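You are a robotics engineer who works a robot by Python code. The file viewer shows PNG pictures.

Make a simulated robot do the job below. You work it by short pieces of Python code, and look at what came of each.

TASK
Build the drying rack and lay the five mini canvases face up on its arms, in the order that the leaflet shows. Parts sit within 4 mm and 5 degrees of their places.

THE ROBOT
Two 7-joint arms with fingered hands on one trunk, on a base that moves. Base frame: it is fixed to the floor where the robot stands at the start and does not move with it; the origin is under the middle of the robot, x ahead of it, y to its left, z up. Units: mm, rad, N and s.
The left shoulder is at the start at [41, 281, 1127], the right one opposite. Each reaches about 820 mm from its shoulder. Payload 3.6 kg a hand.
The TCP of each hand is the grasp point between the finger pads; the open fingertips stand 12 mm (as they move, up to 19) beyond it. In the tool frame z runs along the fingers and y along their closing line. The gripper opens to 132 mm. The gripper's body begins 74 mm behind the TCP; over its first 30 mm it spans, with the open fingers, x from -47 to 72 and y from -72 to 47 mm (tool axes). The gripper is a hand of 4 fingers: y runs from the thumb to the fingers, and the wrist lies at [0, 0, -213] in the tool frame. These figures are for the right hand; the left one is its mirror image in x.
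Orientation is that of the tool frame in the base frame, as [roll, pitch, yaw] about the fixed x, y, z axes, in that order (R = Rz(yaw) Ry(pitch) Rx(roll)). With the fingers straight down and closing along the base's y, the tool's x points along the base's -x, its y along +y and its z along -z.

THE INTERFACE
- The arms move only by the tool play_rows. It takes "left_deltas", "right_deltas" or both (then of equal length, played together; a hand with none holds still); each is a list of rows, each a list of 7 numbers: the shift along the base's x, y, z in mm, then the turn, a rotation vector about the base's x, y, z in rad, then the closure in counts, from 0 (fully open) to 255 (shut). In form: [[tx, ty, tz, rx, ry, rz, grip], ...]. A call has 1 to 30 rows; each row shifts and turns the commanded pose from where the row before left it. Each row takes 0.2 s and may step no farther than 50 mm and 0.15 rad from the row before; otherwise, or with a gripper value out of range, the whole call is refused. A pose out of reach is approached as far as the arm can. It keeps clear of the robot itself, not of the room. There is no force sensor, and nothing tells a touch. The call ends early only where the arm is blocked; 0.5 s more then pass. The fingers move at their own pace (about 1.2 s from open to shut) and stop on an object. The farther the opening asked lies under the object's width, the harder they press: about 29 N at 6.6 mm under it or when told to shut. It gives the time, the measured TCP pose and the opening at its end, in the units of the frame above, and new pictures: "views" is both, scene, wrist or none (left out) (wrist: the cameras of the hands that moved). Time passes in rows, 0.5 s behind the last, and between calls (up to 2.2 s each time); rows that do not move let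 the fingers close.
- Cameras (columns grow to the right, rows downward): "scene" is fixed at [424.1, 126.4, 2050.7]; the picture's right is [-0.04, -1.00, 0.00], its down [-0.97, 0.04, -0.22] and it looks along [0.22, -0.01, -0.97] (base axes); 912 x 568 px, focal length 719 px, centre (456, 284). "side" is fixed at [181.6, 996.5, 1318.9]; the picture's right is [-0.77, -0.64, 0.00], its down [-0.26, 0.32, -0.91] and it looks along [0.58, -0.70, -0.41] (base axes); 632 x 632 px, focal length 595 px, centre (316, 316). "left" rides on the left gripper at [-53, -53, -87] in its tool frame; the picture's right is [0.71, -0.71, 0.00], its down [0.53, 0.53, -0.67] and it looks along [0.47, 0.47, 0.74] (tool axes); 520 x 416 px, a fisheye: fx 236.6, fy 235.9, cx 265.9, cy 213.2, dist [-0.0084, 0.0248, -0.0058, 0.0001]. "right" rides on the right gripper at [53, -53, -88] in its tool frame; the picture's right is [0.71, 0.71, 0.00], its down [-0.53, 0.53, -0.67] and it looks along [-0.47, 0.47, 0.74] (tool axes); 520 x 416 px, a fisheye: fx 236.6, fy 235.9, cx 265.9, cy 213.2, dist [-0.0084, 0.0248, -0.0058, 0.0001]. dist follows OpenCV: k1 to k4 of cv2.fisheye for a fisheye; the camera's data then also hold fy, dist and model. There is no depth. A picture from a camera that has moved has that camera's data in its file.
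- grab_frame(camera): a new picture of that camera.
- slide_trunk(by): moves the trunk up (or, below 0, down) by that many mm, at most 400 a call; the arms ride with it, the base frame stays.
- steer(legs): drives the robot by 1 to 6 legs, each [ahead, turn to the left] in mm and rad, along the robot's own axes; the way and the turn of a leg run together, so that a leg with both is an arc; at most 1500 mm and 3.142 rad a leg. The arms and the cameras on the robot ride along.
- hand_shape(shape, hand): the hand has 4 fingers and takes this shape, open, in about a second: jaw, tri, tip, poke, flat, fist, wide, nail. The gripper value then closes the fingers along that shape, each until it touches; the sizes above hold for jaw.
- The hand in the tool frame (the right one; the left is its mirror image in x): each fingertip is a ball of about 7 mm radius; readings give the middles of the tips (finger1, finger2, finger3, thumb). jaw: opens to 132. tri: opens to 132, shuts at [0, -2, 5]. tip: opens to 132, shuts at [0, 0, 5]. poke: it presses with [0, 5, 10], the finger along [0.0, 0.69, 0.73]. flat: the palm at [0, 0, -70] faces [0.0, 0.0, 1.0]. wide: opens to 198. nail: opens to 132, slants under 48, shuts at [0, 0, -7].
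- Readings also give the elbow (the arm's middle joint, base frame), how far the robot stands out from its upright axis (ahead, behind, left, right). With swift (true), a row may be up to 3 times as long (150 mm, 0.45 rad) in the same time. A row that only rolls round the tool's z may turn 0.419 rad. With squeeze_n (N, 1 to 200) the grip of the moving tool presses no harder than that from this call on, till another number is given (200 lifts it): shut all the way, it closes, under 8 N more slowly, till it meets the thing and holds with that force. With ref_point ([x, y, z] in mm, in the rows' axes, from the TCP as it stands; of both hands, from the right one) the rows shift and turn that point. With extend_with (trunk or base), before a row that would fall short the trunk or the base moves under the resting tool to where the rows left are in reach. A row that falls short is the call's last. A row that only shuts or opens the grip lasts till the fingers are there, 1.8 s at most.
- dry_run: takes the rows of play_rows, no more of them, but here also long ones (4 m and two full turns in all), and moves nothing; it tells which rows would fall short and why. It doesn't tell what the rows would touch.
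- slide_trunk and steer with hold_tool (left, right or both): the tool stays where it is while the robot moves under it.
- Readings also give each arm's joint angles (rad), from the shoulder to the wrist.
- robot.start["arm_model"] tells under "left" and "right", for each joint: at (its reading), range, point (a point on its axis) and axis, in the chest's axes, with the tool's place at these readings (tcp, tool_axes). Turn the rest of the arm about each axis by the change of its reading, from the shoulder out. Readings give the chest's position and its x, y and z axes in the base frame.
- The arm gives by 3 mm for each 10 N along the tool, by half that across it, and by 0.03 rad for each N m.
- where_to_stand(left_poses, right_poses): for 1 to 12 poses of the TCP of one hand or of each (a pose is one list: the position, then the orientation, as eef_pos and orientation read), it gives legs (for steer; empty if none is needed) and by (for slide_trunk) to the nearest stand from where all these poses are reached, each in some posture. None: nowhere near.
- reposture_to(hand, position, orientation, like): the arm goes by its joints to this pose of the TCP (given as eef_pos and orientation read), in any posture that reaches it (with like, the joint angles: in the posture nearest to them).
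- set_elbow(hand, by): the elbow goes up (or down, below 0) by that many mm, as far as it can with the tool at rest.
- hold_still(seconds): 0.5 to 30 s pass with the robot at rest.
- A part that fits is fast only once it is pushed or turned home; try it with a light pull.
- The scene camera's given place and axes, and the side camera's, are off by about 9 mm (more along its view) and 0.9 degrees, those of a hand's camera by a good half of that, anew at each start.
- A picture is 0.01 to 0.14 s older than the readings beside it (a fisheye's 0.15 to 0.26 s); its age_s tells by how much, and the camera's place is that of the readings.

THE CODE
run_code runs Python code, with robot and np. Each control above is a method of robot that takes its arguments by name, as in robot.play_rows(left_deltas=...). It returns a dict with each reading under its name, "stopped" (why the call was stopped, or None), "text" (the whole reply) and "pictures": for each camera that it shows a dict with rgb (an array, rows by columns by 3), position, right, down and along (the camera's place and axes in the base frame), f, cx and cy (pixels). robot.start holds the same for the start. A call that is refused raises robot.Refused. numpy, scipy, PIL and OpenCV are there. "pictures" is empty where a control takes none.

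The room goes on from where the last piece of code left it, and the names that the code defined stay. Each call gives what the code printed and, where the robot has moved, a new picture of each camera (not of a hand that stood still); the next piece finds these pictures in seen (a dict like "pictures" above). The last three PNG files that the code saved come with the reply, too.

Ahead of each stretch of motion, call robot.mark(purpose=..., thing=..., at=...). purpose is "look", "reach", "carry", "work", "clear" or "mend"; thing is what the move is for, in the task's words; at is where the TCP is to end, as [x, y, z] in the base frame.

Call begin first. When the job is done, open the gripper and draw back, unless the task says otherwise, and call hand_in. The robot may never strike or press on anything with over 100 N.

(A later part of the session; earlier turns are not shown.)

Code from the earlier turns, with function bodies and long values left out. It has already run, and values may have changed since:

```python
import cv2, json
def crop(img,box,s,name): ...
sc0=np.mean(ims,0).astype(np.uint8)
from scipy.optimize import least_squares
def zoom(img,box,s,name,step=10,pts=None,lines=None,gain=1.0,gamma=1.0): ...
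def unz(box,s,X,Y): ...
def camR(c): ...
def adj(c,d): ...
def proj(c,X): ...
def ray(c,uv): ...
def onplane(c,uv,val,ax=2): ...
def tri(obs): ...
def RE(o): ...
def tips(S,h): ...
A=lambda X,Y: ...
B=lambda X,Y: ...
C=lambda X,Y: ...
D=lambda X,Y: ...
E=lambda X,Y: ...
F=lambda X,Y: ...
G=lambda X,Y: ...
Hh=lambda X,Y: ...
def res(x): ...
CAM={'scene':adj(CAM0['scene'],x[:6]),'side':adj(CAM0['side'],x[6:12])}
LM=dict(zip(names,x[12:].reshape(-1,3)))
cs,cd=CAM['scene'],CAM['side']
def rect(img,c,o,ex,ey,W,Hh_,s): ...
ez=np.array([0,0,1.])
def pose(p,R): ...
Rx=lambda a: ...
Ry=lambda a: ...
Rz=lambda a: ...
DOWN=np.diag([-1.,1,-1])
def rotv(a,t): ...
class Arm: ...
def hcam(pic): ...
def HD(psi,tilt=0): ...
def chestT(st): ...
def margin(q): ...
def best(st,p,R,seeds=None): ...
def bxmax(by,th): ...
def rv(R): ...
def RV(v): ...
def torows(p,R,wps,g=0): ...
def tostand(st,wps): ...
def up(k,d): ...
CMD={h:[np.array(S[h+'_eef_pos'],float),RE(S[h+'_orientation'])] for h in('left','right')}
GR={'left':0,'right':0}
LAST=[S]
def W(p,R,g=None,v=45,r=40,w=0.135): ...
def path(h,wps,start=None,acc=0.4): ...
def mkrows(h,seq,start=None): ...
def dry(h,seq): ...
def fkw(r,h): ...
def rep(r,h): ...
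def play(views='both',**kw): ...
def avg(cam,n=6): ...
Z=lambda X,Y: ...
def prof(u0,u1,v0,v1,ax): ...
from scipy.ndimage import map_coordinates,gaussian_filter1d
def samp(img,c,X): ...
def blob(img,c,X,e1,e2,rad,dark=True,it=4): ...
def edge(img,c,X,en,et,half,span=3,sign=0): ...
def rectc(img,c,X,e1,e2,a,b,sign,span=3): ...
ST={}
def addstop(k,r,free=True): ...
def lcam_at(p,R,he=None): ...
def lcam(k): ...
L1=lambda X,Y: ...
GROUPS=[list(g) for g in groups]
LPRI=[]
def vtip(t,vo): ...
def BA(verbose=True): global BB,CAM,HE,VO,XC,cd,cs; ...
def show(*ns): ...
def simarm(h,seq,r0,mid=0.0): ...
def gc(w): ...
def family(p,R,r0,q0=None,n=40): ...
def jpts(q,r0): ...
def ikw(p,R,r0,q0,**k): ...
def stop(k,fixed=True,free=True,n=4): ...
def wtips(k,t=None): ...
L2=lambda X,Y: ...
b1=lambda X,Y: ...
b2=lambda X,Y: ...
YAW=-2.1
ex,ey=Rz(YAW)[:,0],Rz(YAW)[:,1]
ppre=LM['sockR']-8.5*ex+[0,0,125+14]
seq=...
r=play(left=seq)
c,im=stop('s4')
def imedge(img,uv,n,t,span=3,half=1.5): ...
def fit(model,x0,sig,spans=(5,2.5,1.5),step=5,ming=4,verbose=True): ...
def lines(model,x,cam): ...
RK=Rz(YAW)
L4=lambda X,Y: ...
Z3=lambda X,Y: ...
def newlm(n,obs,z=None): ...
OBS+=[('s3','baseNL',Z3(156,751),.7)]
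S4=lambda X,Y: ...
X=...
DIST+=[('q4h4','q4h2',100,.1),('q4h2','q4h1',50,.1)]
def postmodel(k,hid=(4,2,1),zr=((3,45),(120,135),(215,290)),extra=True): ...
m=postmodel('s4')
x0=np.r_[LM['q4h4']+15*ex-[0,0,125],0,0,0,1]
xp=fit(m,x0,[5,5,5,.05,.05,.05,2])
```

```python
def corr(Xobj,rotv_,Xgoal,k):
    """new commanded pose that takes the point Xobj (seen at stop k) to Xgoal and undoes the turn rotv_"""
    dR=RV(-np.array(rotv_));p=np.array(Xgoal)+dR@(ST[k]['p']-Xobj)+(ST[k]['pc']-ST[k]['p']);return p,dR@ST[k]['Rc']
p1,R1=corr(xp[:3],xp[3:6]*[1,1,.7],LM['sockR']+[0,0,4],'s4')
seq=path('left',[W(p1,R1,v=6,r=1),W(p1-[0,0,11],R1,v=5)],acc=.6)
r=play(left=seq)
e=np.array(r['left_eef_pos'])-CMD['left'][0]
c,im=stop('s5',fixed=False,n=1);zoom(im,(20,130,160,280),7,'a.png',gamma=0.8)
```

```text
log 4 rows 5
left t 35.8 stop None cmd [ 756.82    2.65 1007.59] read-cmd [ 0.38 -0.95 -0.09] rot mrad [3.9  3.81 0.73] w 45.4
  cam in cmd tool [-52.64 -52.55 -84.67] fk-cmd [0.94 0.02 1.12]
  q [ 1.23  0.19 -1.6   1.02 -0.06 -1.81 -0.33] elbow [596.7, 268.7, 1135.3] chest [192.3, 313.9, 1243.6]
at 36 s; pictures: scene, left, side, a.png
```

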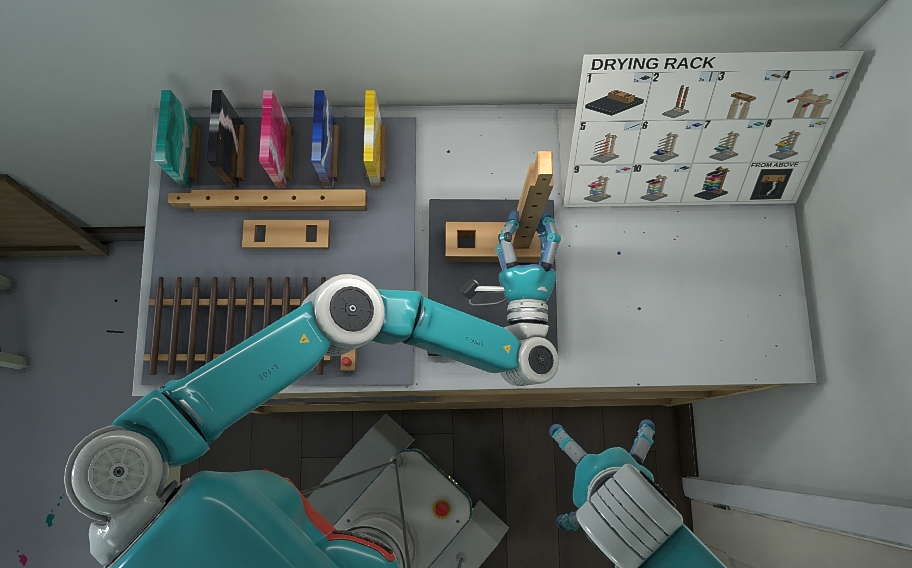

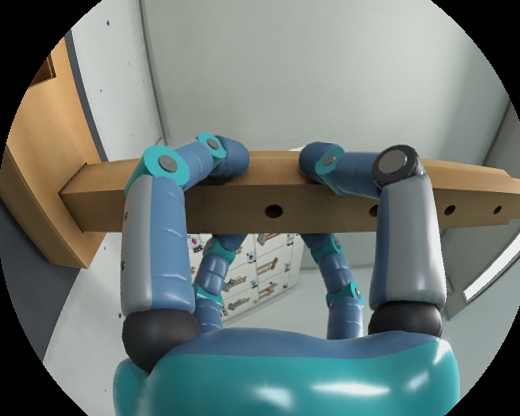

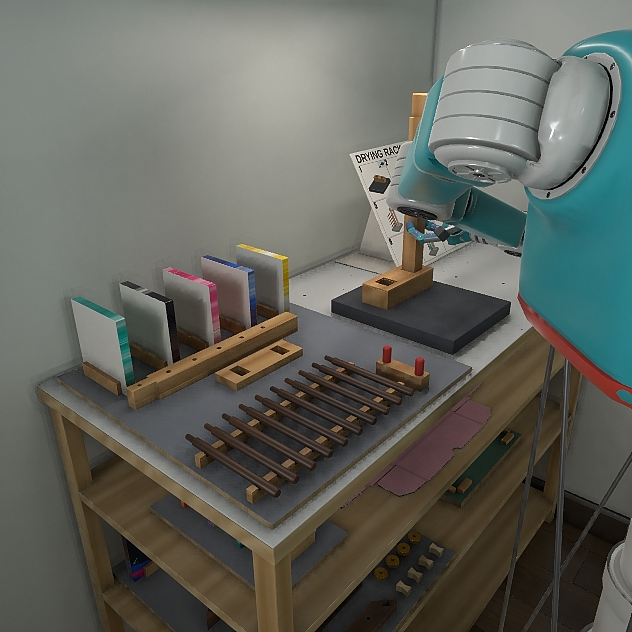

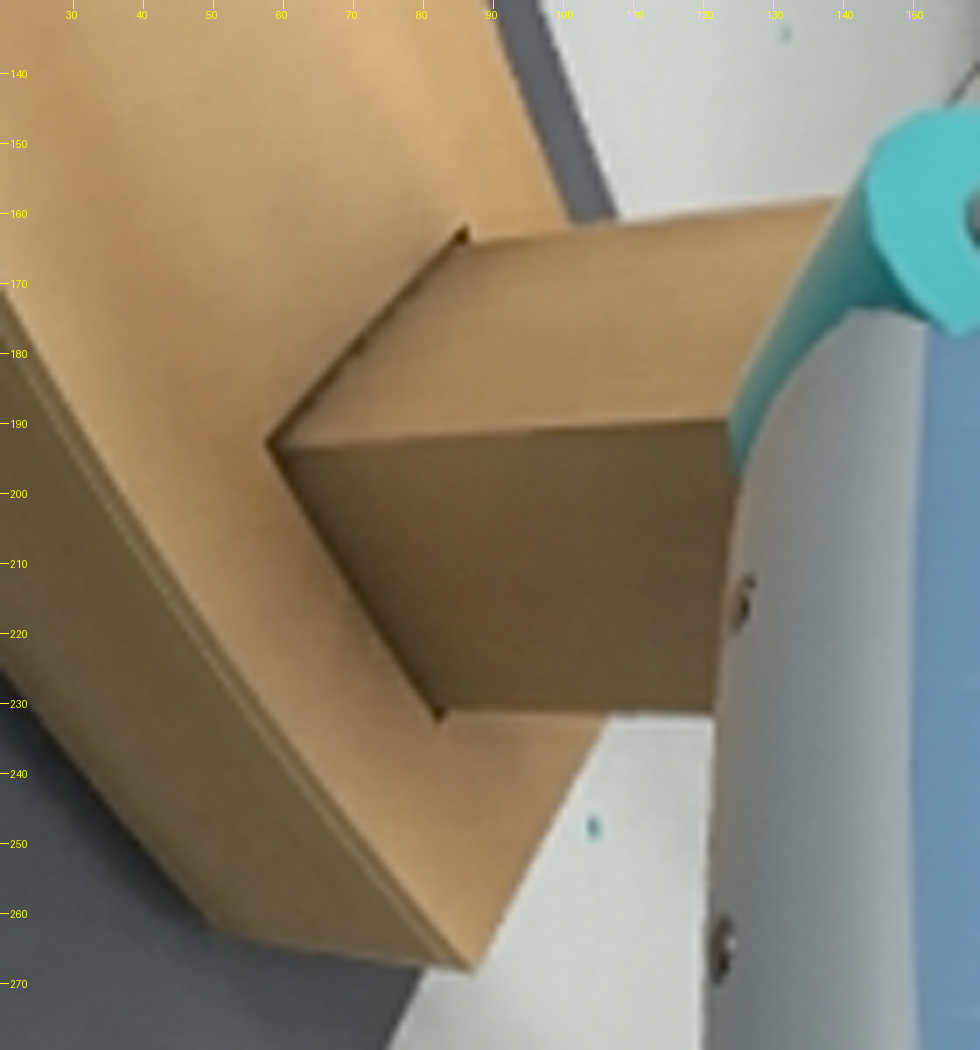

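```python
p1=CMD['left'][0].copy()
seq=path('left',[W(p1-[0,0,28],R1,v=10,r=2),W(p1-[0,0,37],R1,v=4)],acc=.6)
r=play(left=seq);print(r['left_fingertips'])
c,im=stop('s6',free=False)
def camfix(k,model,x0,sig,**kw): return fit(model,x0,sig,**kw)
m=postmodel('s6',zr=((44,50),(120,135),(215,290)),extra=False)
X=ST['s6']['p']+ST['s6']['R']@ST['s4']['R'].T@(np.array([LM[f'q4h{j}'] for j in(4,2,1)])-ST['s4']['p']).T[:,0]
print('hole4 px now',blob(im,c,X,ey,ez,7),'before',[o[2] for o in OBS if o[0]=='s4' and o[1]=='q4h4'],X)
zoom(im,(20,130,160,290),7,'a.png',gamma=0.8,pts=proj(c,np.array([LM[k] for k in('sRnl','sRfl','sRnr','blkNR')])))
```

```text
log 5 rows 6
left t 37.5 stop None cmd [756.82   2.65 970.59] read-cmd [-0.52 -0.35  3.01] rot mrad [ 0.41 -5.25  2.89] w 45.2
  cam in cmd tool [-49.98 -56.26 -86.19] fk-cmd [ 0.   -0.16  6.62]
  q [ 1.17  0.11 -1.62  0.87 -0.09 -1.75 -0.29] elbow [577.3, 264.2, 1116.0] chest [190.5, 314.0, 1244.0]
[[-26.1, 0.3, 3.0], [0.1, 27.2, 2.7], [27.1, 0.4, 4.6], [-0.1, -24.9, 3.7]]
hole4 px now [273.94 210.88] before [array([273.64, 211.  ])] [749.22   2.72 973.26]
at 37 s; pictures: scene, left, side, a.png
```

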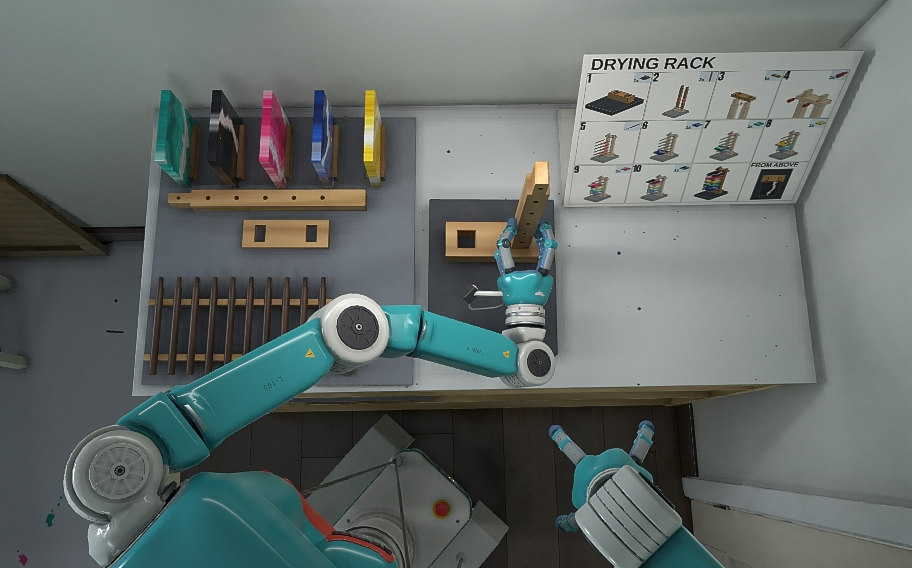

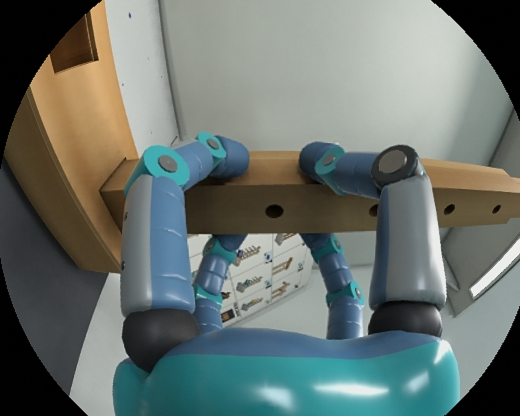

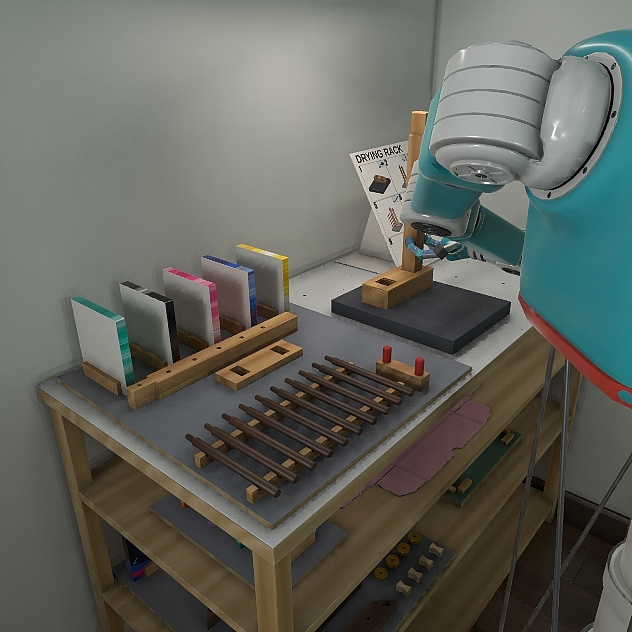

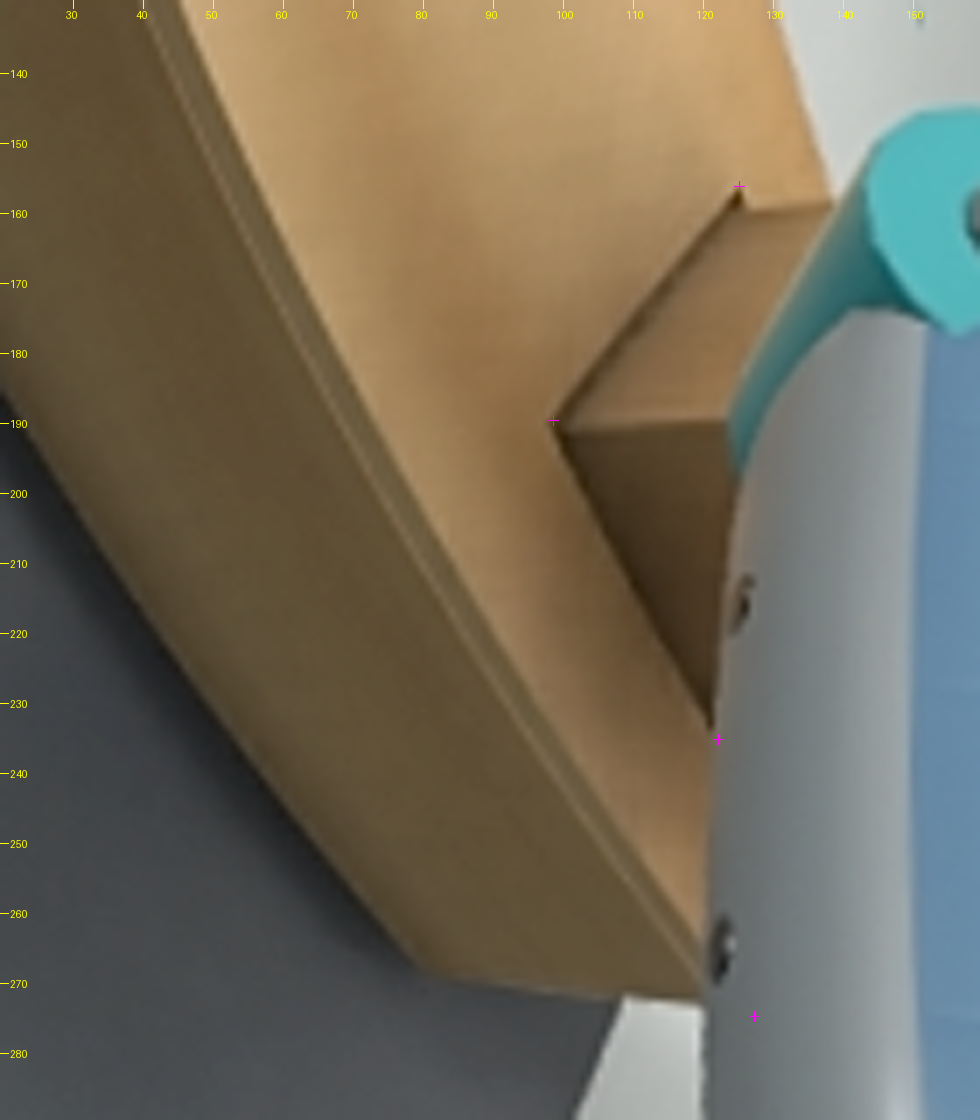

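```python
X=onplane(lcam('s4'),L4(158,1169),LM['blkNR'][0],0);print('block bottom',X,LM['blkNR'])
X=onplane(lcam('s2'),L2(480,620),(LM['blkNL'][1]+LM['blkFL'][1])/2,1);print(X)
X=onplane(lcam('s3'),Z3(820,861),(LM['blkNL'][1]+LM['blkFL'][1])/2,1);print(X)
def dshift(a,b,box):
    x0,y0,x1,y1=box;f=lambda i:cv2.GaussianBlur(i[y0:y1,x0:x1].astype(np.float32).mean(2),(0,0),0.8)
    Wm=np.eye(2,3,dtype=np.float32)
    try: cc,Wm=cv2.findTransformECC(f(a),f(b),Wm,cv2.MOTION_TRANSLATION,(3,60,1e-5),None,1)
    except Exception as e: return None
    return Wm[:,2]
robot.mark(purpose='work',thing='post',at=[float(v) for v in CMD['left'][0]+[0,0,5]])
p2=CMD['left'][0].copy()
r=play(left=path('left',[W(p2+[0,0,5.0],R1,v=3)],acc=1))
c,im=stop('s7',free=False)
print('post top shift side px',dshift(ST['s6']['sd'],ST['s7']['sd'],(402,100,426,142)),'scene',dshift(ST['s6']['sc'],ST['s7']['sc'],(522,152,556,200)))
```

```text
block bottom [733.53 -31.28 850.42] [733.53 -31.99 888.84]
[769.28 127.26 848.93]
[779.8  127.26 849.3 ]
log 6 rows 2
left t 38.4 stop None cmd [756.82   2.65 975.59] read-cmd [-0.52  0.05 -1.69] rot mrad [2.83 2.44 1.14] w 45.2
  cam in cmd tool [-53.58 -53.07 -86.12] fk-cmd [-0.36  0.78  1.47]
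  q [ 1.18  0.12 -1.61  0.89 -0.09 -1.76 -0.29] elbow [580.0, 264.8, 1118.1] chest [191.5, 314.3, 1242.9]
post top shift side px [-0.79 -0.11] scene [-0.46 -0.13]
at 38 s; pictures: scene, side
```

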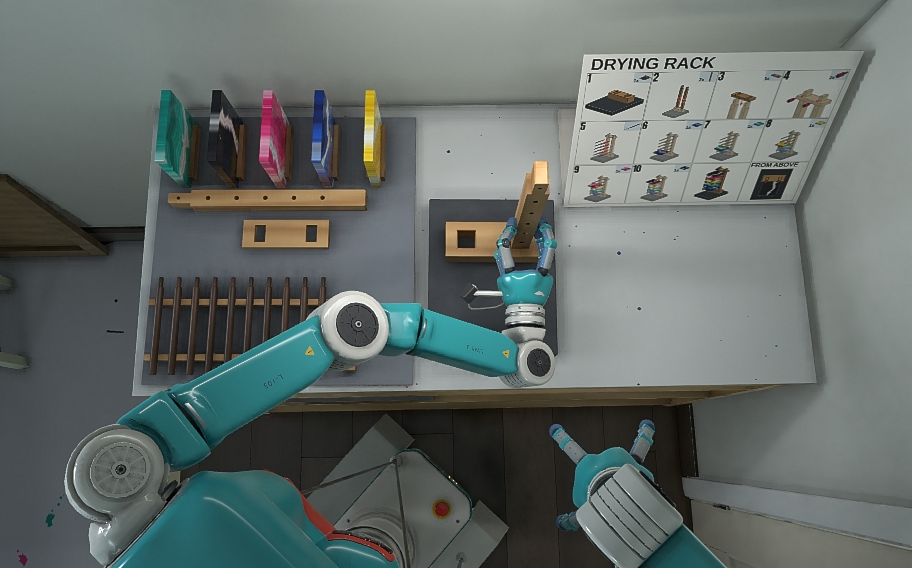

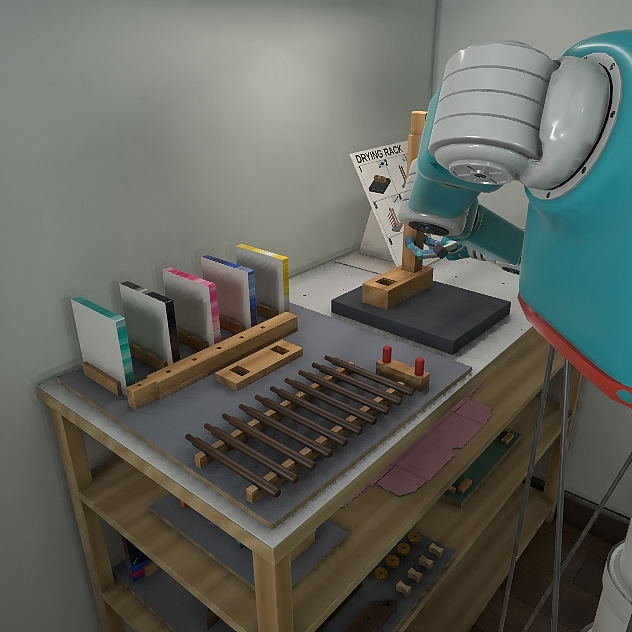

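```python
def fingers(rt):
    k=[7,26,50,73];pip=(np.interp(rt,k,[37,50,56,62]),np.interp(rt,k,[-28,-31,-32,-35]));dip=(np.interp(rt,k,[17,36,55,72]),np.interp(rt,k,[-4,-6,-8,-8]))
    ch=np.array([(34,-76),pip,dip,(rt,5)]);o=[]
    for i in range(3):
        for t in np.linspace(0,1,7 if i<2 else 4): o.append([*(ch[i]+(ch[i+1]-ch[i])*t),9 if i<2 else 9-2*t])
    return np.array(o)
def handpts(w):
    f=fingers(w/2+7);o=[]
    for a in((-1,0),(0,1),(1,0),(0,-1)):
        o+=[[r*a[0],r*a[1],z,s] for r,z,s in f]+[[34*a[0],34*a[1],-84,14]]
        o+=[[17*(a[0]-a[1]),17*(a[0]+a[1]),-84,14]]
    o+=[[0,0,-110,36],[0,0,-140,33],[0,0,-175,40],[0,0,-213,55],[-55,-50,-98,18],[-57,-52,-112,18],[-35,-35,-110,12]]
    return np.array(o,float)
def box(c,h,R=None): return ('b',np.array(c,float),np.array(h,float),RK if R is None else R)
def cap_(a,b,r): return ('c',np.array(a,float),np.array(b,float),r)
def sdf(o,X):
    if o[0]=='b':
        q=np.abs((X-o[1])@o[3])-o[2];return np.linalg.norm(np.maximum(q,0),axis=-1)+np.minimum(q.max(-1),0)
    d=o[2]-o[1];t=np.clip((X-o[1])@d/(d@d),0,1);return np.linalg.norm(X-o[1]-t[...,None]*d,axis=-1)-o[3]
ZB=848.8;ZM=826.7
SC=(LM['sockL']+LM['sockR'])/2
OB={'table':box([790,80,ZM-100],[268,600,100]),'wall':box([1160,0,1000],[100,2000,1000]),'slab':box([SC[0]-52.5,SC[1]+2,ZB-15],[137.5,110,15]),'block':box([SC[0],SC[1],ZB+20],[30,80,20]),
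 'postR':box([*LM['sockR'][:2],ZB+173],[15,15,173]),'cap':box((LM['capHL']+LM['capHR'])/2-[0,0,7],[25,75,7]),'holder':box((LM['peg1']+LM['peg2'])/2-[0,0,24],[42,12,24]),
 'rods':box([640,486,838],[86,160,14]),'leaflet':box([915,-298,950],[5,212,155],RK@Ry(30))}
CVS={}
for n in('teal','black','pink','blue','yel'):
    a,b=LM[n+'NL'],LM[n+'FL'];u=(b-a)/np.linalg.norm(b-a);CVS[n]=(a+b)/2+7.5*np.array([u[1],-u[0],0])-[0,0,63.5]
    OB[n]=box(CVS[n],[63.5,7.5,63.5]);print(n,CVS[n],np.degrees(np.arctan2(u[1],u[0])),np.linalg.norm(b-a))
def clear(seq,held=None,skip=(),r0=None,sub=3,thr=25,w=None,verbose=True,start=None):
    """least clearances of hand, held points (tool frame x,y,z,r) and arm along the rows"""
    best={};prev=start or (*CMD['left'],GR['left'])
    arm=simarm('left',seq,r0 or LAST[0],0.01)
    for i,s in enumerate(seq):
        for t in (np.arange(sub)+1)/sub:
            p=prev[0]+(s[0]-prev[0])*t;R=RV(t*rv(s[1]@prev[1].T))@prev[1];g=prev[2]+(s[2]-prev[2])*t
            sets={'hand':handpts(w if w is not None else 132*(1-g/255))}
            if held is not None: sets['held']=held
            for k,H_ in sets.items():
                X=p+H_[:,:3]@R.T
                for n,o in OB.items():
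                    if n in skip:continue
                    d=(sdf(o,X)-H_[:,3]).min()
                    if d<best.get((k,n),(thr,))[0]:best[(k,n)]=(round(float(d),1),i)
        prev=s;pts=jpts(arm[i][0],r0 or LAST[0])[2];wr=s[0]-213*s[1][:,2]
        X=np.r_[np.linspace(pts[1],pts[3],6),np.linspace(pts[3],wr,6)]
        for n,o in OB.items():
            d=(sdf(o,X)-65).min()
            if d<best.get(('arm',n),(60,))[0]:best[('arm',n)]=(round(float(d),1),i)
        if held is not None:
            X=s[0]+held[:,:3]@s[1].T;d=min((sdf(cap_(pts[3],wr,55),X)-held[:,3]).min(),(sdf(cap_(pts[1],pts[3],65),X)-held[:,3]).min())
            if d<best.get(('held','arm'),(60,))[0]:best[('held','arm')]=(round(float(d),1),i)
    Q=np.array([a[0] for a in arm])
    if verbose: print('rows',len(seq),best,'\n margins',np.array([margin(q) for q in Q]).min(0),'ikerr %.1f'%max(a[2] for a in arm),'qend',Q[-1],'elbow',arm[-1][1].round())
    f=dict(r0 or LAST[0]);f['left_joint angles']=Q[-1];return f
d=LM['p1h1']-LM['p1h5'];u1=d/np.linalg.norm(d);yaw1=np.degrees(np.arctan2(-d[0],d[1]));n1=np.array([u1[1],-u1[0],0])
s_=(CVS['pink']-63.5*n1-LM['p1h5'])@u1+75;print('yaw1',yaw1,'grip from foot',s_,'gap',(CVS['pink']-LM['p1h5'])@n1-63.5)
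Rg1=Rz(yaw1)@Ry(-12)@Rz(-135)@DOWN
ax1=LM['p1h5']+(s_-75)*u1-[0,0,13]      # middle between the tips
pg1=ax1-3.5*Rg1[:,2];print(pg1)
p0=CMD['left'][0].copy()
seqA=[(p0-[0,0,1.7],R1,255),(p0-[0,0,1.7],R1,gc(72))]
seqA+=path('left',[W(p0-50*ex+[0,0,5],R1,v=25,r=25),W([735,200,1010],Rz(20)@Ry(-45)@Rz(160)@DOWN,r=100),W(pg1-110*Rg1[:,2],Rg1,gc(64),r=30),W(pg1-55*Rg1[:,2],Rg1,v=25)],start=seqA[-1])
f=clear(seqA[1:],start=seqA[1]);print(dry('left',seqA))
seqB=path('left',[W(pg1,Rg1,v=18)],start=seqA[-1]);f=clear(seqB,r0=f,start=seqA[-1])
```

```text
teal [959.41 587.46 891.15] -1.7794675720453361 126.52785912831847
black [957.08 502.2  891.15] -1.4160899736381485 126.24982931409009
pink [954.01 417.19 891.16] -1.6895070662418186 126.29815594334762
blue [951.43 332.1  891.15] -2.041929583619157 126.3930541773016
yel [948.77 247.07 891.16] -2.116708053498344 126.55056166999935
yaw1 -1.7716161518205762 grip from foot 154.32248822008478 gap 27.98147960672796
[861.84 420.04 848.15]
rows 21 {('hand', 'postR'): (8.0, 0), ('hand', 'pink'): (16.2, 20)} 
 margins [1.62 0.27 0.96 0.51 2.03 0.02 1.87] ikerr 26.0 qend [ 0.65 -0.03  1.08  1.76 -0.51 -1.84 -1.09] elbow [ 545.  359. 1001.]
every row is in reach
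rows 5 {('hand', 'pink'): (8.7, 4), ('hand', 'cap'): (-3.7, 4), ('hand', 'table'): (3.8, 4)} 
 margins [1.76 0.37 1.46 0.77 2.36 0.18 1.92] ikerr 0.0 qend [ 0.61 -0.03  1.1   1.61 -0.46 -1.68 -1.04] elbow [540. 369. 993.]
at 38 s; pictures: scene, side
```

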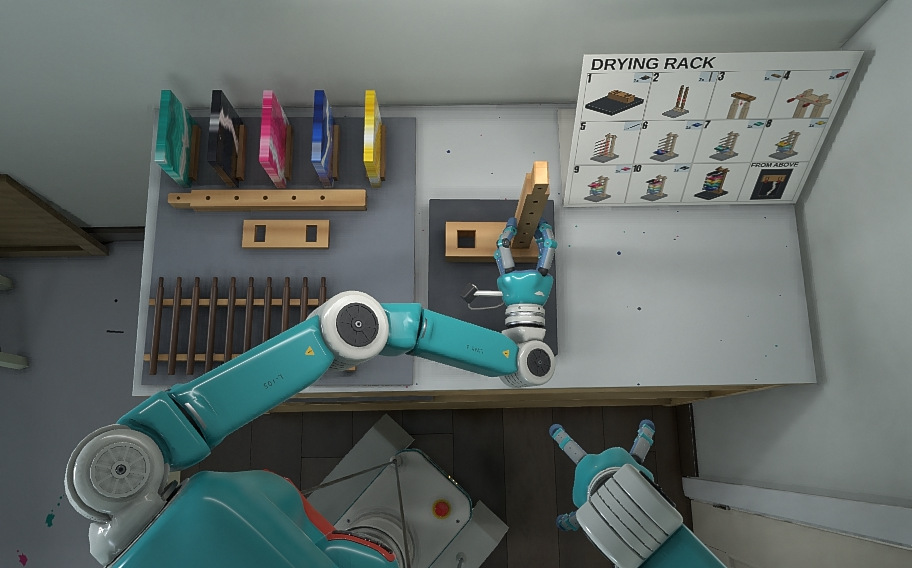

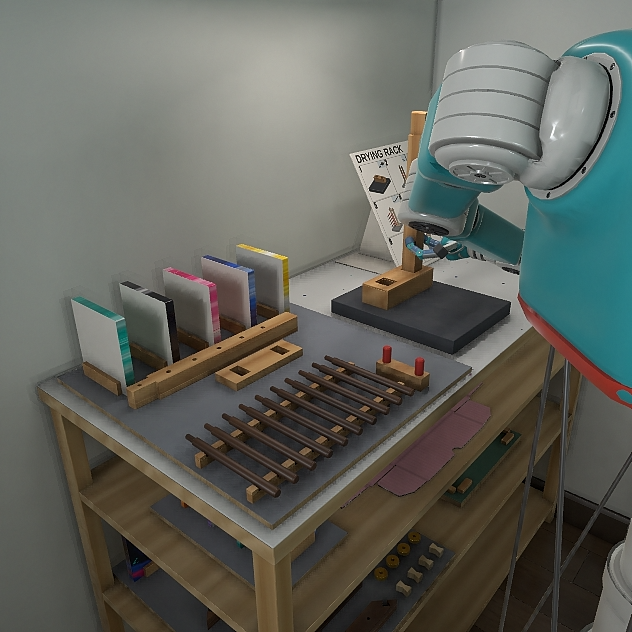

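```python
Rg1=Rz(yaw1)@Ry(-10.5)@Rz(-135)@DOWN
ax1=LM['p1h5']+(s_-75)*u1-[0,0,12.5];pg1=ax1-4*Rg1[:,2];print(pg1)
seqA=[(p0-[0,0,1.7],R1,255),(p0-[0,0,1.7],R1,gc(68))]
seqA+=path('left',[W(p0-42*ex+[0,0,5],R1,v=25,r=20),W([765,160,985],Rz(-8)@Ry(-42)@Rz(165)@DOWN,r=100),W(pg1-105*Rg1[:,2],Rg1,gc(57),r=30),W(pg1-50*Rg1[:,2],Rg1,v=25)],start=seqA[-1])
f=clear(seqA[1:],start=seqA[1]);print(dry('left',seqA))
seqB=path('left',[W(pg1,Rg1,v=18)],start=seqA[-1]);f=clear(seqB,r0=f,start=seqA[-1])
# the carry that follows
def postpts(R,p,foot,u,n):
    v=np.cross(u,n);o=[foot+u*s+n*a+v*b for s in np.linspace(0,346,15) for a in(-15,15) for b in(-15,15)]
    return np.c_[(np.array(o)-p)@R,np.zeros(len(o))]
foot1=LM['p1h5']-75*u1-[0,0,15];held=postpts(Rg1,pg1,foot1,u1,ez)
U1=RK@Ry(-90)@Rz(-90-yaw1);Rp1=U1@Rg1;pp1=LM['sockL']+[0,0,14]+U1@(pg1-foot1);print(pp1)
mid=lambda t:RV(t*rv(U1))@Rg1
seqC=path('left',[W(pg1-50*Rg1[:,2],Rg1,v=25,r=25),W([815,330,1020],mid(.4),r=80),W([780,170,1075],mid(.85),r=60),W(pp1+[0,0,15],Rp1,r=15),W(pp1,Rp1,v=15)],start=seqB[-1])
f2=clear(seqC,held=held,r0=f,start=seqB[-1],w=45)
```

```text
[861.84 420.04 849.16]
rows 22 {('hand', 'postR'): (4.2, 4), ('hand', 'pink'): (13.6, 19)} 
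 margins [1.38 0.51 0.96 0.53 1.75 0.07 2.69] ikerr 0.0 qend [ 0.24  1.24 -0.37  1.7   1.08 -1.39  0.29] elbow [ 655.  661. 1145.]
every row is in reach
rows 5 {('hand', 'pink'): (6.4, 4), ('hand', 'cap'): (-0.8, 4), ('hand', 'table'): (6.0, 4), ('arm', 'pink'): (58.9, 4)} 
 margins [1.39 1.33 2.09 0.82 1.79 0.64 2.72] ikerr 0.0 qend [ 0.27  1.18 -0.48  1.58  1.03 -1.28  0.25] elbow [ 655.  647. 1126.]
[ 761.86   92.89 1057.16]
rows 20 {('hand', 'table'): (9.9, 0), ('hand', 'cap'): (3.9, 0), ('hand', 'pink'): (7.0, 0), ('held', 'table'): (4.2, 0), ('held', 'cap'): (17.2, 1), ('held', 'teal'): (4.8, 4), ('held', 'black'): (12.0, 4), ('held', 'pink'): (13.5, 0), ('held', 'blue'): (13.7, 0), ('held', 'yel'): (15.8, 0), ('hand', 'blue'): (19.4, 3), ('held', 'block'): (14.0, 19)} 
 margins [1.38 0.95 0.52 0.39 1.79 0.02 2.62] ikerr 4.1 qend [ 1.56  0.54 -2.05  1.76  0.27 -1.94  0.05] elbow [ 671.  311. 1259.]
at 38 s; pictures: scene, side
```

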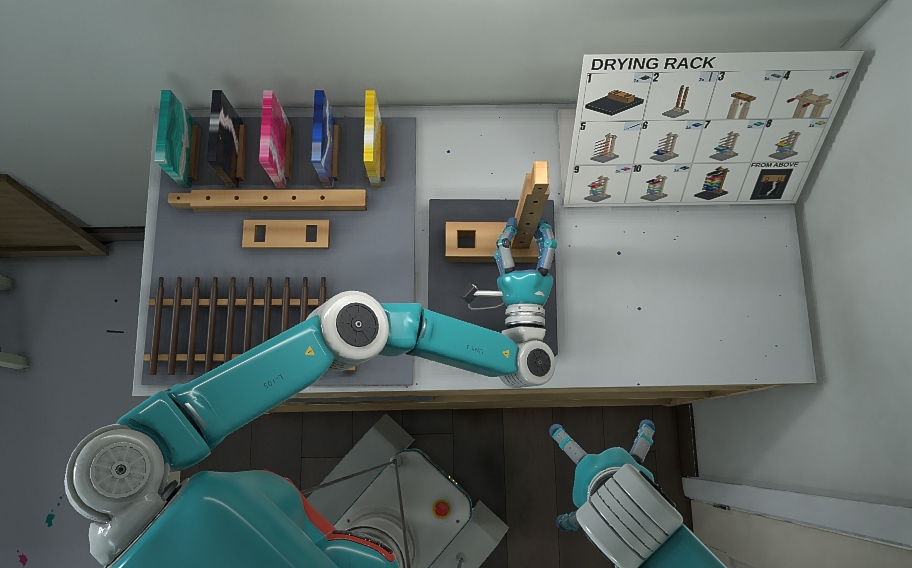

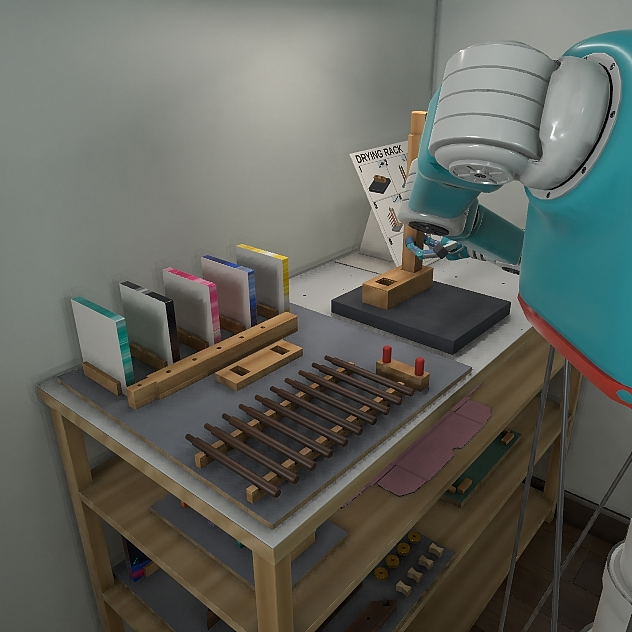

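```python
seqA=[(p0-[0,0,1.7],R1,255),(p0-[0,0,1.7],R1,gc(68))]
seqA+=path('left',[W(p0-58*ex+[0,0,8],Rz(-6)@Ry(8)@R1,v=25,r=20),W([752,160,985],Rz(-12)@Ry(-40)@Rz(170)@DOWN,r=80),W(pg1-115*Rg1[:,2],Rg1,gc(57),r=30),W(pg1-50*Rg1[:,2],Rg1,v=25)],start=seqA[-1])
f=clear(seqA[1:],start=seqA[1]);dr=dry('left',seqA);print(dr)
if dr.startswith('every'):
    robot.mark(purpose='clear',thing='post',at=[float(v) for v in seqA[4][0]])
    r=play(left=seqA[:2],views='none')
    robot.mark(purpose='reach',thing='second post',at=[float(v) for v in pg1])
    r=play(left=seqA[2:]);print(r['left_fingertips'])
    c,im=stop('s8')
    zoom(im,(0,0,520,416),3,'a.png',step=50,pts=list(proj(c,wtips('s8')))+list(proj(c,np.array([LM[k] for k in LM if k[:2] in('p1','ca')]))),gamma=0.8)
```

```text
rows 23 {('hand', 'postR'): (6.6, 0), ('hand', 'pink'): (14.2, 22)} 
 margins [1.39 0.51 0.96 0.49 1.71 0.1  2.65] ikerr 0.0 qend [ 0.25  1.26 -0.4   1.71  1.09 -1.37  0.3 ] elbow [ 657.  661. 1149.]
every row is in reach
log 7 rows 2
left t 39.9 stop None cmd [756.82   2.65 973.89] read-cmd [ 0.08 -0.05 -0.09] rot mrad [2.83 2.44 1.14] w 68.0
  q [ 1.17  0.12 -1.61  0.88 -0.09 -1.75 -0.29] elbow [577.9, 264.4, 1116.6] chest [191.1, 314.6, 1243.0]
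log 8 rows 22
left t 44.7 stop None cmd [852.73 420.32 898.32] read-cmd [ 0.47 -0.72 -0.22] rot mrad [-2.43  2.13  5.04] w 57.2
  cam in cmd tool [-53.35 -52.51 -88.09] fk-cmd [-1.09  0.96  2.07]
  q [ 0.22  1.21 -0.32  1.71  1.06 -1.42  0.27] elbow [653.4, 659.6, 1137.9] chest [190.2, 315.6, 1242.3]
[[-36.8, 0.2, 5.4], [0.3, 34.5, 5.1], [35.1, 0.3, 5.1], [-0.2, -35.2, 5.4]]
at 45 s; pictures: scene, left, side, a.png
```

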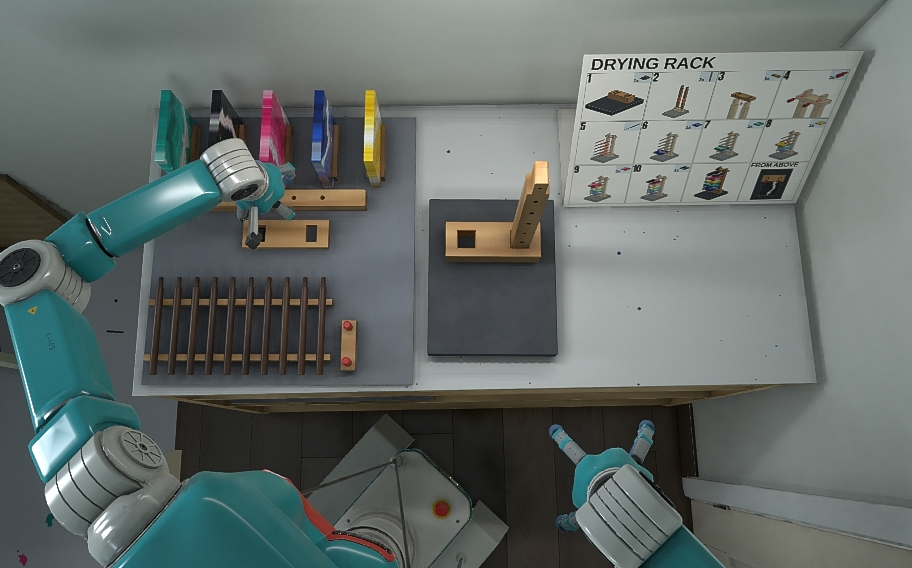

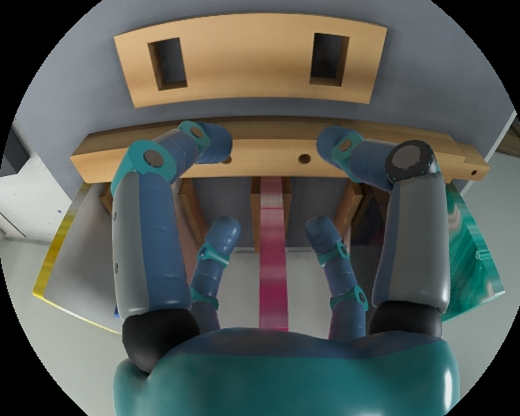

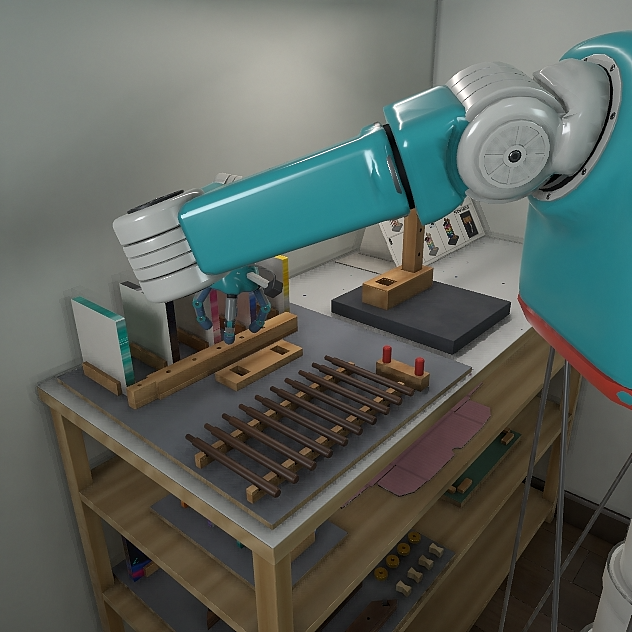

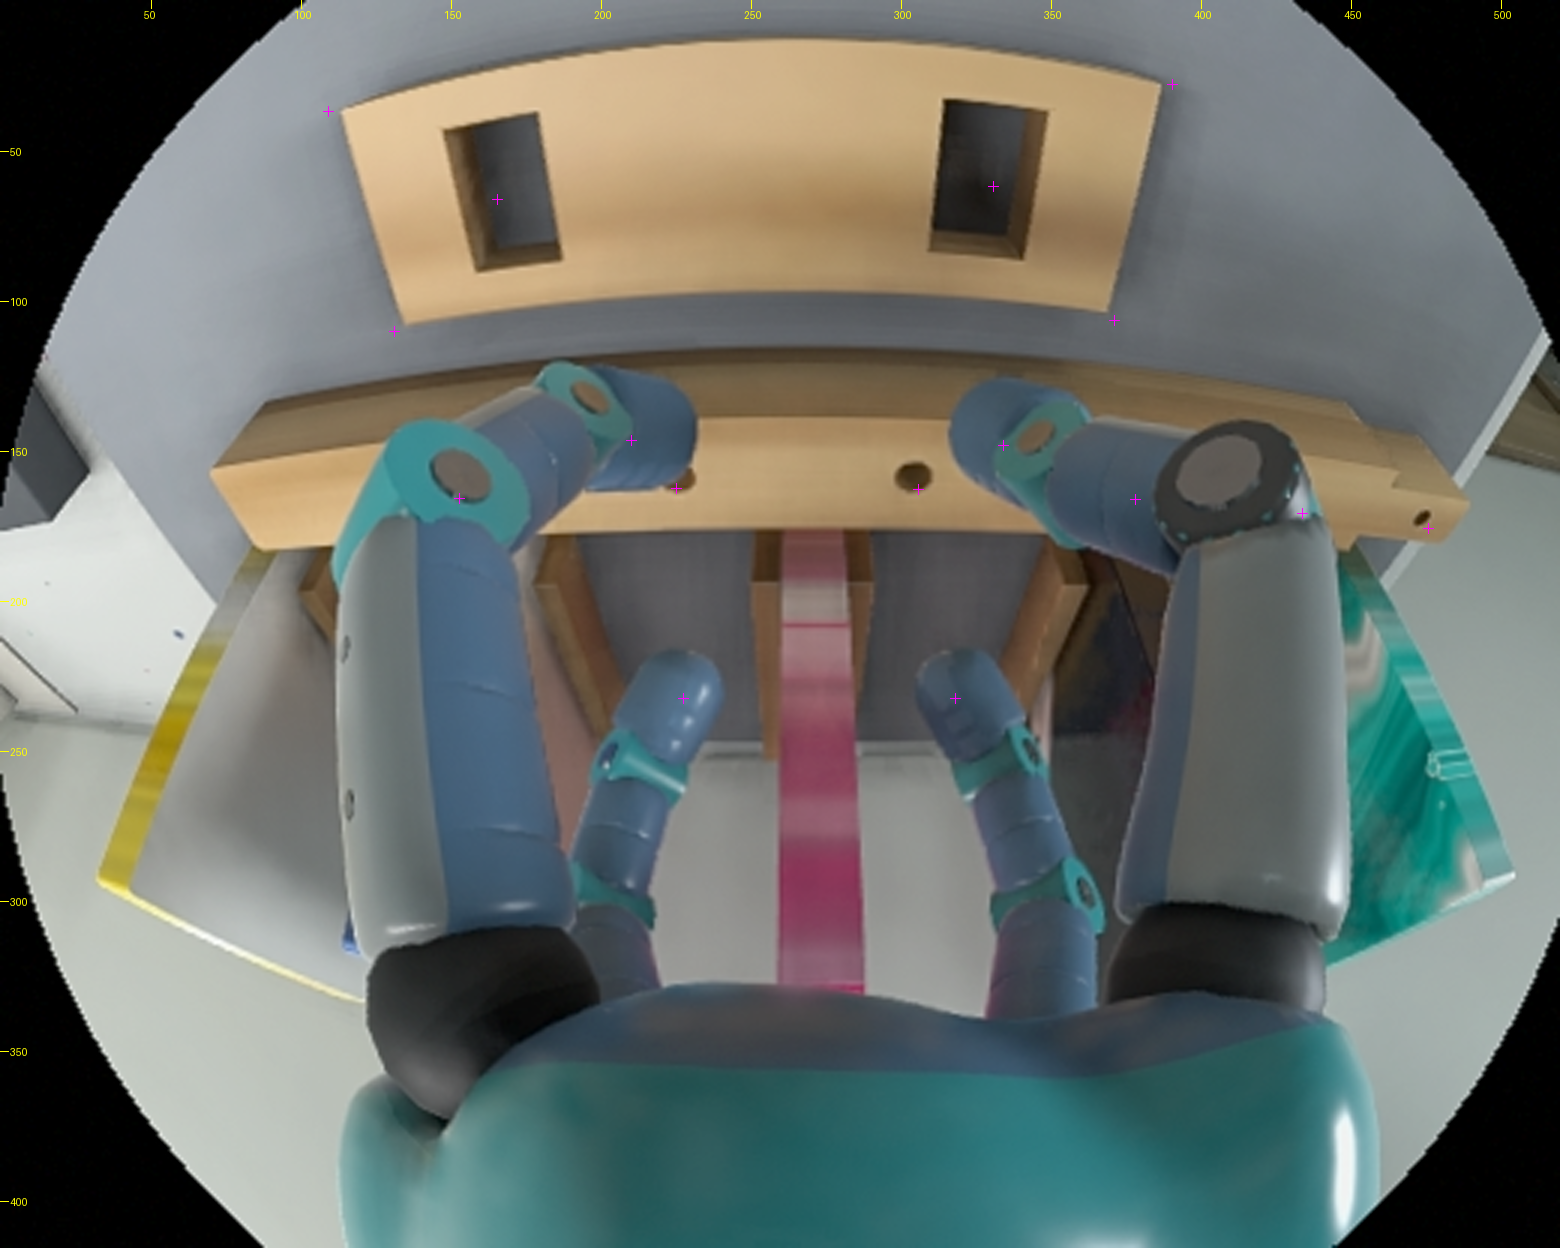

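```python
def quadc(c,pts):
    d=np.array([ray(c,p) for p in pts]);v=np.cross(np.cross(d[0],d[2]),np.cross(d[1],d[3]));v*=np.sign(v@d[0]);return proj(c,c['p']+100*v/np.linalg.norm(v))
for k,p in dict(capNR=(341,111),capNL=(1161,85),capFR=(404,325),capFL=(1107,311),yelNL=(130,893),tealNR=(1478,894),tealNL=(1516,875)).items(): OBS.append(('s8',k,Z3(*p),0.5 if k[:3]=='cap' else 0.9))
hr=[Z3(*p) for p in[(443,130),(539,111),(563,260),(476,272)]];hl=[Z3(*p) for p in[(944,98),(1049,111),(1025,261),(928,251)]]
OBS+=[('s8','capHR',quadc(c,hr),.3),('s8','capHL',quadc(c,hl),.3)]
for k,p in dict(p1h3=(913,477),p1h0=(1422,518)).items(): OBS.append(('s8',k,blob(im,c,onplane(c,Z3(*p),857),ex,ey,6.5),.25))
OBS.append(('s8','spot3',blob(im,c,onplane(c,Z3(179,634),819),ex,ey,9),.4))
BA();show('sockL','sockR','p1h5','p1h3','p1h1','p1h0','capHL','capHR','capNL','capFL','capNR','capFR','matNL','baseNL','pinkNL');print(ST['s8']['p']-ST['s8']['pc'],1000*rv(ST['s8']['R']@ST['s8']['Rc'].T))
c=lcam('s8')
for h_ in(hr,hl):
    X=np.array([onplane(c,p,LM['capHL'][2]) for p in h_]);print(np.linalg.norm(X-np.roll(X,1,0),axis=1))
```

```text
cost 75.9 n 288 HE [0.92 5.95 0.27] [ 2.19 -0.44  4.87] sd [0.37 0.39 0.51] BB [ 0.17 -0.34 -0.11] [ 0.2  -1.14  0.32] VO [ 1.72 -1.54]
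sockL [768.19  91.7  889.06] +- [0.56 0.51 0.64]
sockR [764.61   1.78 889.07] +- [0.55 0.51 0.63]
p1h5 [860.24 340.4  857.84] +- [0.57 0.48 0.67]
p1h3 [863.2  440.35 857.81] +- [0.55 0.48 0.67]
p1h1 [866.5  540.38 857.82] +- [0.65 0.52 0.67]
p1h0 [867.87 592.2  857.82] +- [0.65 0.62 0.67]
capHL [803.29 452.28 841.45] +- [0.53 0.49 0.69]
capHR [800.48 362.3  841.46] +- [0.51 0.48 0.69]
capNL [779.4  483.1  841.45] +- [0.58 0.55 0.69]
capFL [829.25 481.41 841.45] +- [0.61 0.56 0.69]
capNR [774.63 332.83 841.42] +- [0.54 0.55 0.69]
capFR [824.54 330.93 841.45] +- [0.57 0.55 0.69]
matNL [547.38 649.86 826.73] +- [0.77 0.8  0.9 ]
baseNL [581.02 163.05 847.86] +- [0.63 0.68 0.77]
pinkNL [891.32 426.31 954.71] +- [0.79 0.7  0.68]
[ 0.17 -0.42  2.55] [-2.94  1.01  3.71]
[31.02 19.26 31.04 19.1 ]
[30.84 19.11 31.2  19.57]
at 45 s; pictures: none, as the robot has not moved
```

```python
ST['s8']['tips']=np.array([[-35.6,0,5.2],[0,35.6,5.2],[35.6,0,5.2],[0,-35.6,5.2]])
def circ(c,X,r):
    d=X-c['p'];d/=np.linalg.norm(d);a=np.cross(d,ez);a/=np.linalg.norm(a);b=np.cross(d,a);t=np.linspace(0,6.3,30)[:,None]
    return proj(c,X+r*(a*np.cos(t)+b*np.sin(t)))
zoom(ST['s8']['sd'],(185,280,285,355),12,'a.png',pts=proj(cd,wtips('s8')),lines=[circ(cd,X,9) for X in wtips('s8')],gamma=0.8)
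zoom(ST['s2']['sd'],(290,200,410,270),10,'b.png',pts=proj(cd,wtips('s2')),lines=[circ(cd,X,9) for X in wtips('s2')],gamma=0.8)
for k in ST: print(k,'fit-read',ST[k]['p']-ST[k]['pr'],'fit-cmd',ST[k]['p']-ST[k]['pc'],'fk-read',fkw(ST[k]['r'],'left')[0]-ST[k]['pr'])
for cc,n,uv,s in OBS:
    if cc=='s8': print(n,proj(lcam(cc),LM[n])-uv)
```

```text
s0 fit-read [-0.09 -1.02 -0.06] fit-cmd [-384.89   26.88 -119.06] fk-read [-0.47 -1.84  1.5 ]
s1 fit-read [-0.66 -0.22 -0.59] fit-cmd [-0.66 -0.22 -0.59] fk-read [-0.8   0.6   0.42]
s2 fit-read [ 1.32 -0.23 -0.71] fit-cmd [ 0.42 -0.43 -1.01] fk-read [1.72 0.78 1.72]
s3 fit-read [ 0.11  0.42 -0.51] fit-cmd [ 0.06 -0.28 -0.03] fk-read [ 1.46 -0.11  1.78]
s4 fit-read [ 0.05 -0.46 -0.33] fit-cmd [-0.01 -0.09 -0.49] fk-read [0.96 0.03 1.95]
s5 fit-read [-0.16  0.47 -0.02] fit-cmd [ 0.22 -0.48 -0.11] fk-read [0.56 0.97 1.21]
s6 fit-read [0. 0. 0.] fit-cmd [-0.52 -0.35  3.01] fk-read [0.52 0.19 3.61]
s7 fit-read [0. 0. 0.] fit-cmd [-0.52  0.05 -1.69] fk-read [0.16 0.73 3.16]
s8 fit-read [-0.3   0.3   2.78] fit-cmd [ 0.17 -0.42  2.55] fk-read [-1.56  1.68  2.29]
capNR [-0.38 -0.17]
capNL [ 0.02 -0.36]
capFR [-0.28 -0.01]
capFL [-0.06  0.19]
yelNL [-0.43 -0.34]
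tealNR [ 0.94 -1.53]
tealNL [0.34 0.44]
capHR [ 0.03 -0.01]
capHL [-0.06  0.02]
p1h3 [0.16 0.15]
p1h0 [-0.03  0.13]
spot3 [-0.1  0.3]
at 45 s; pictures: a.png, b.png
```

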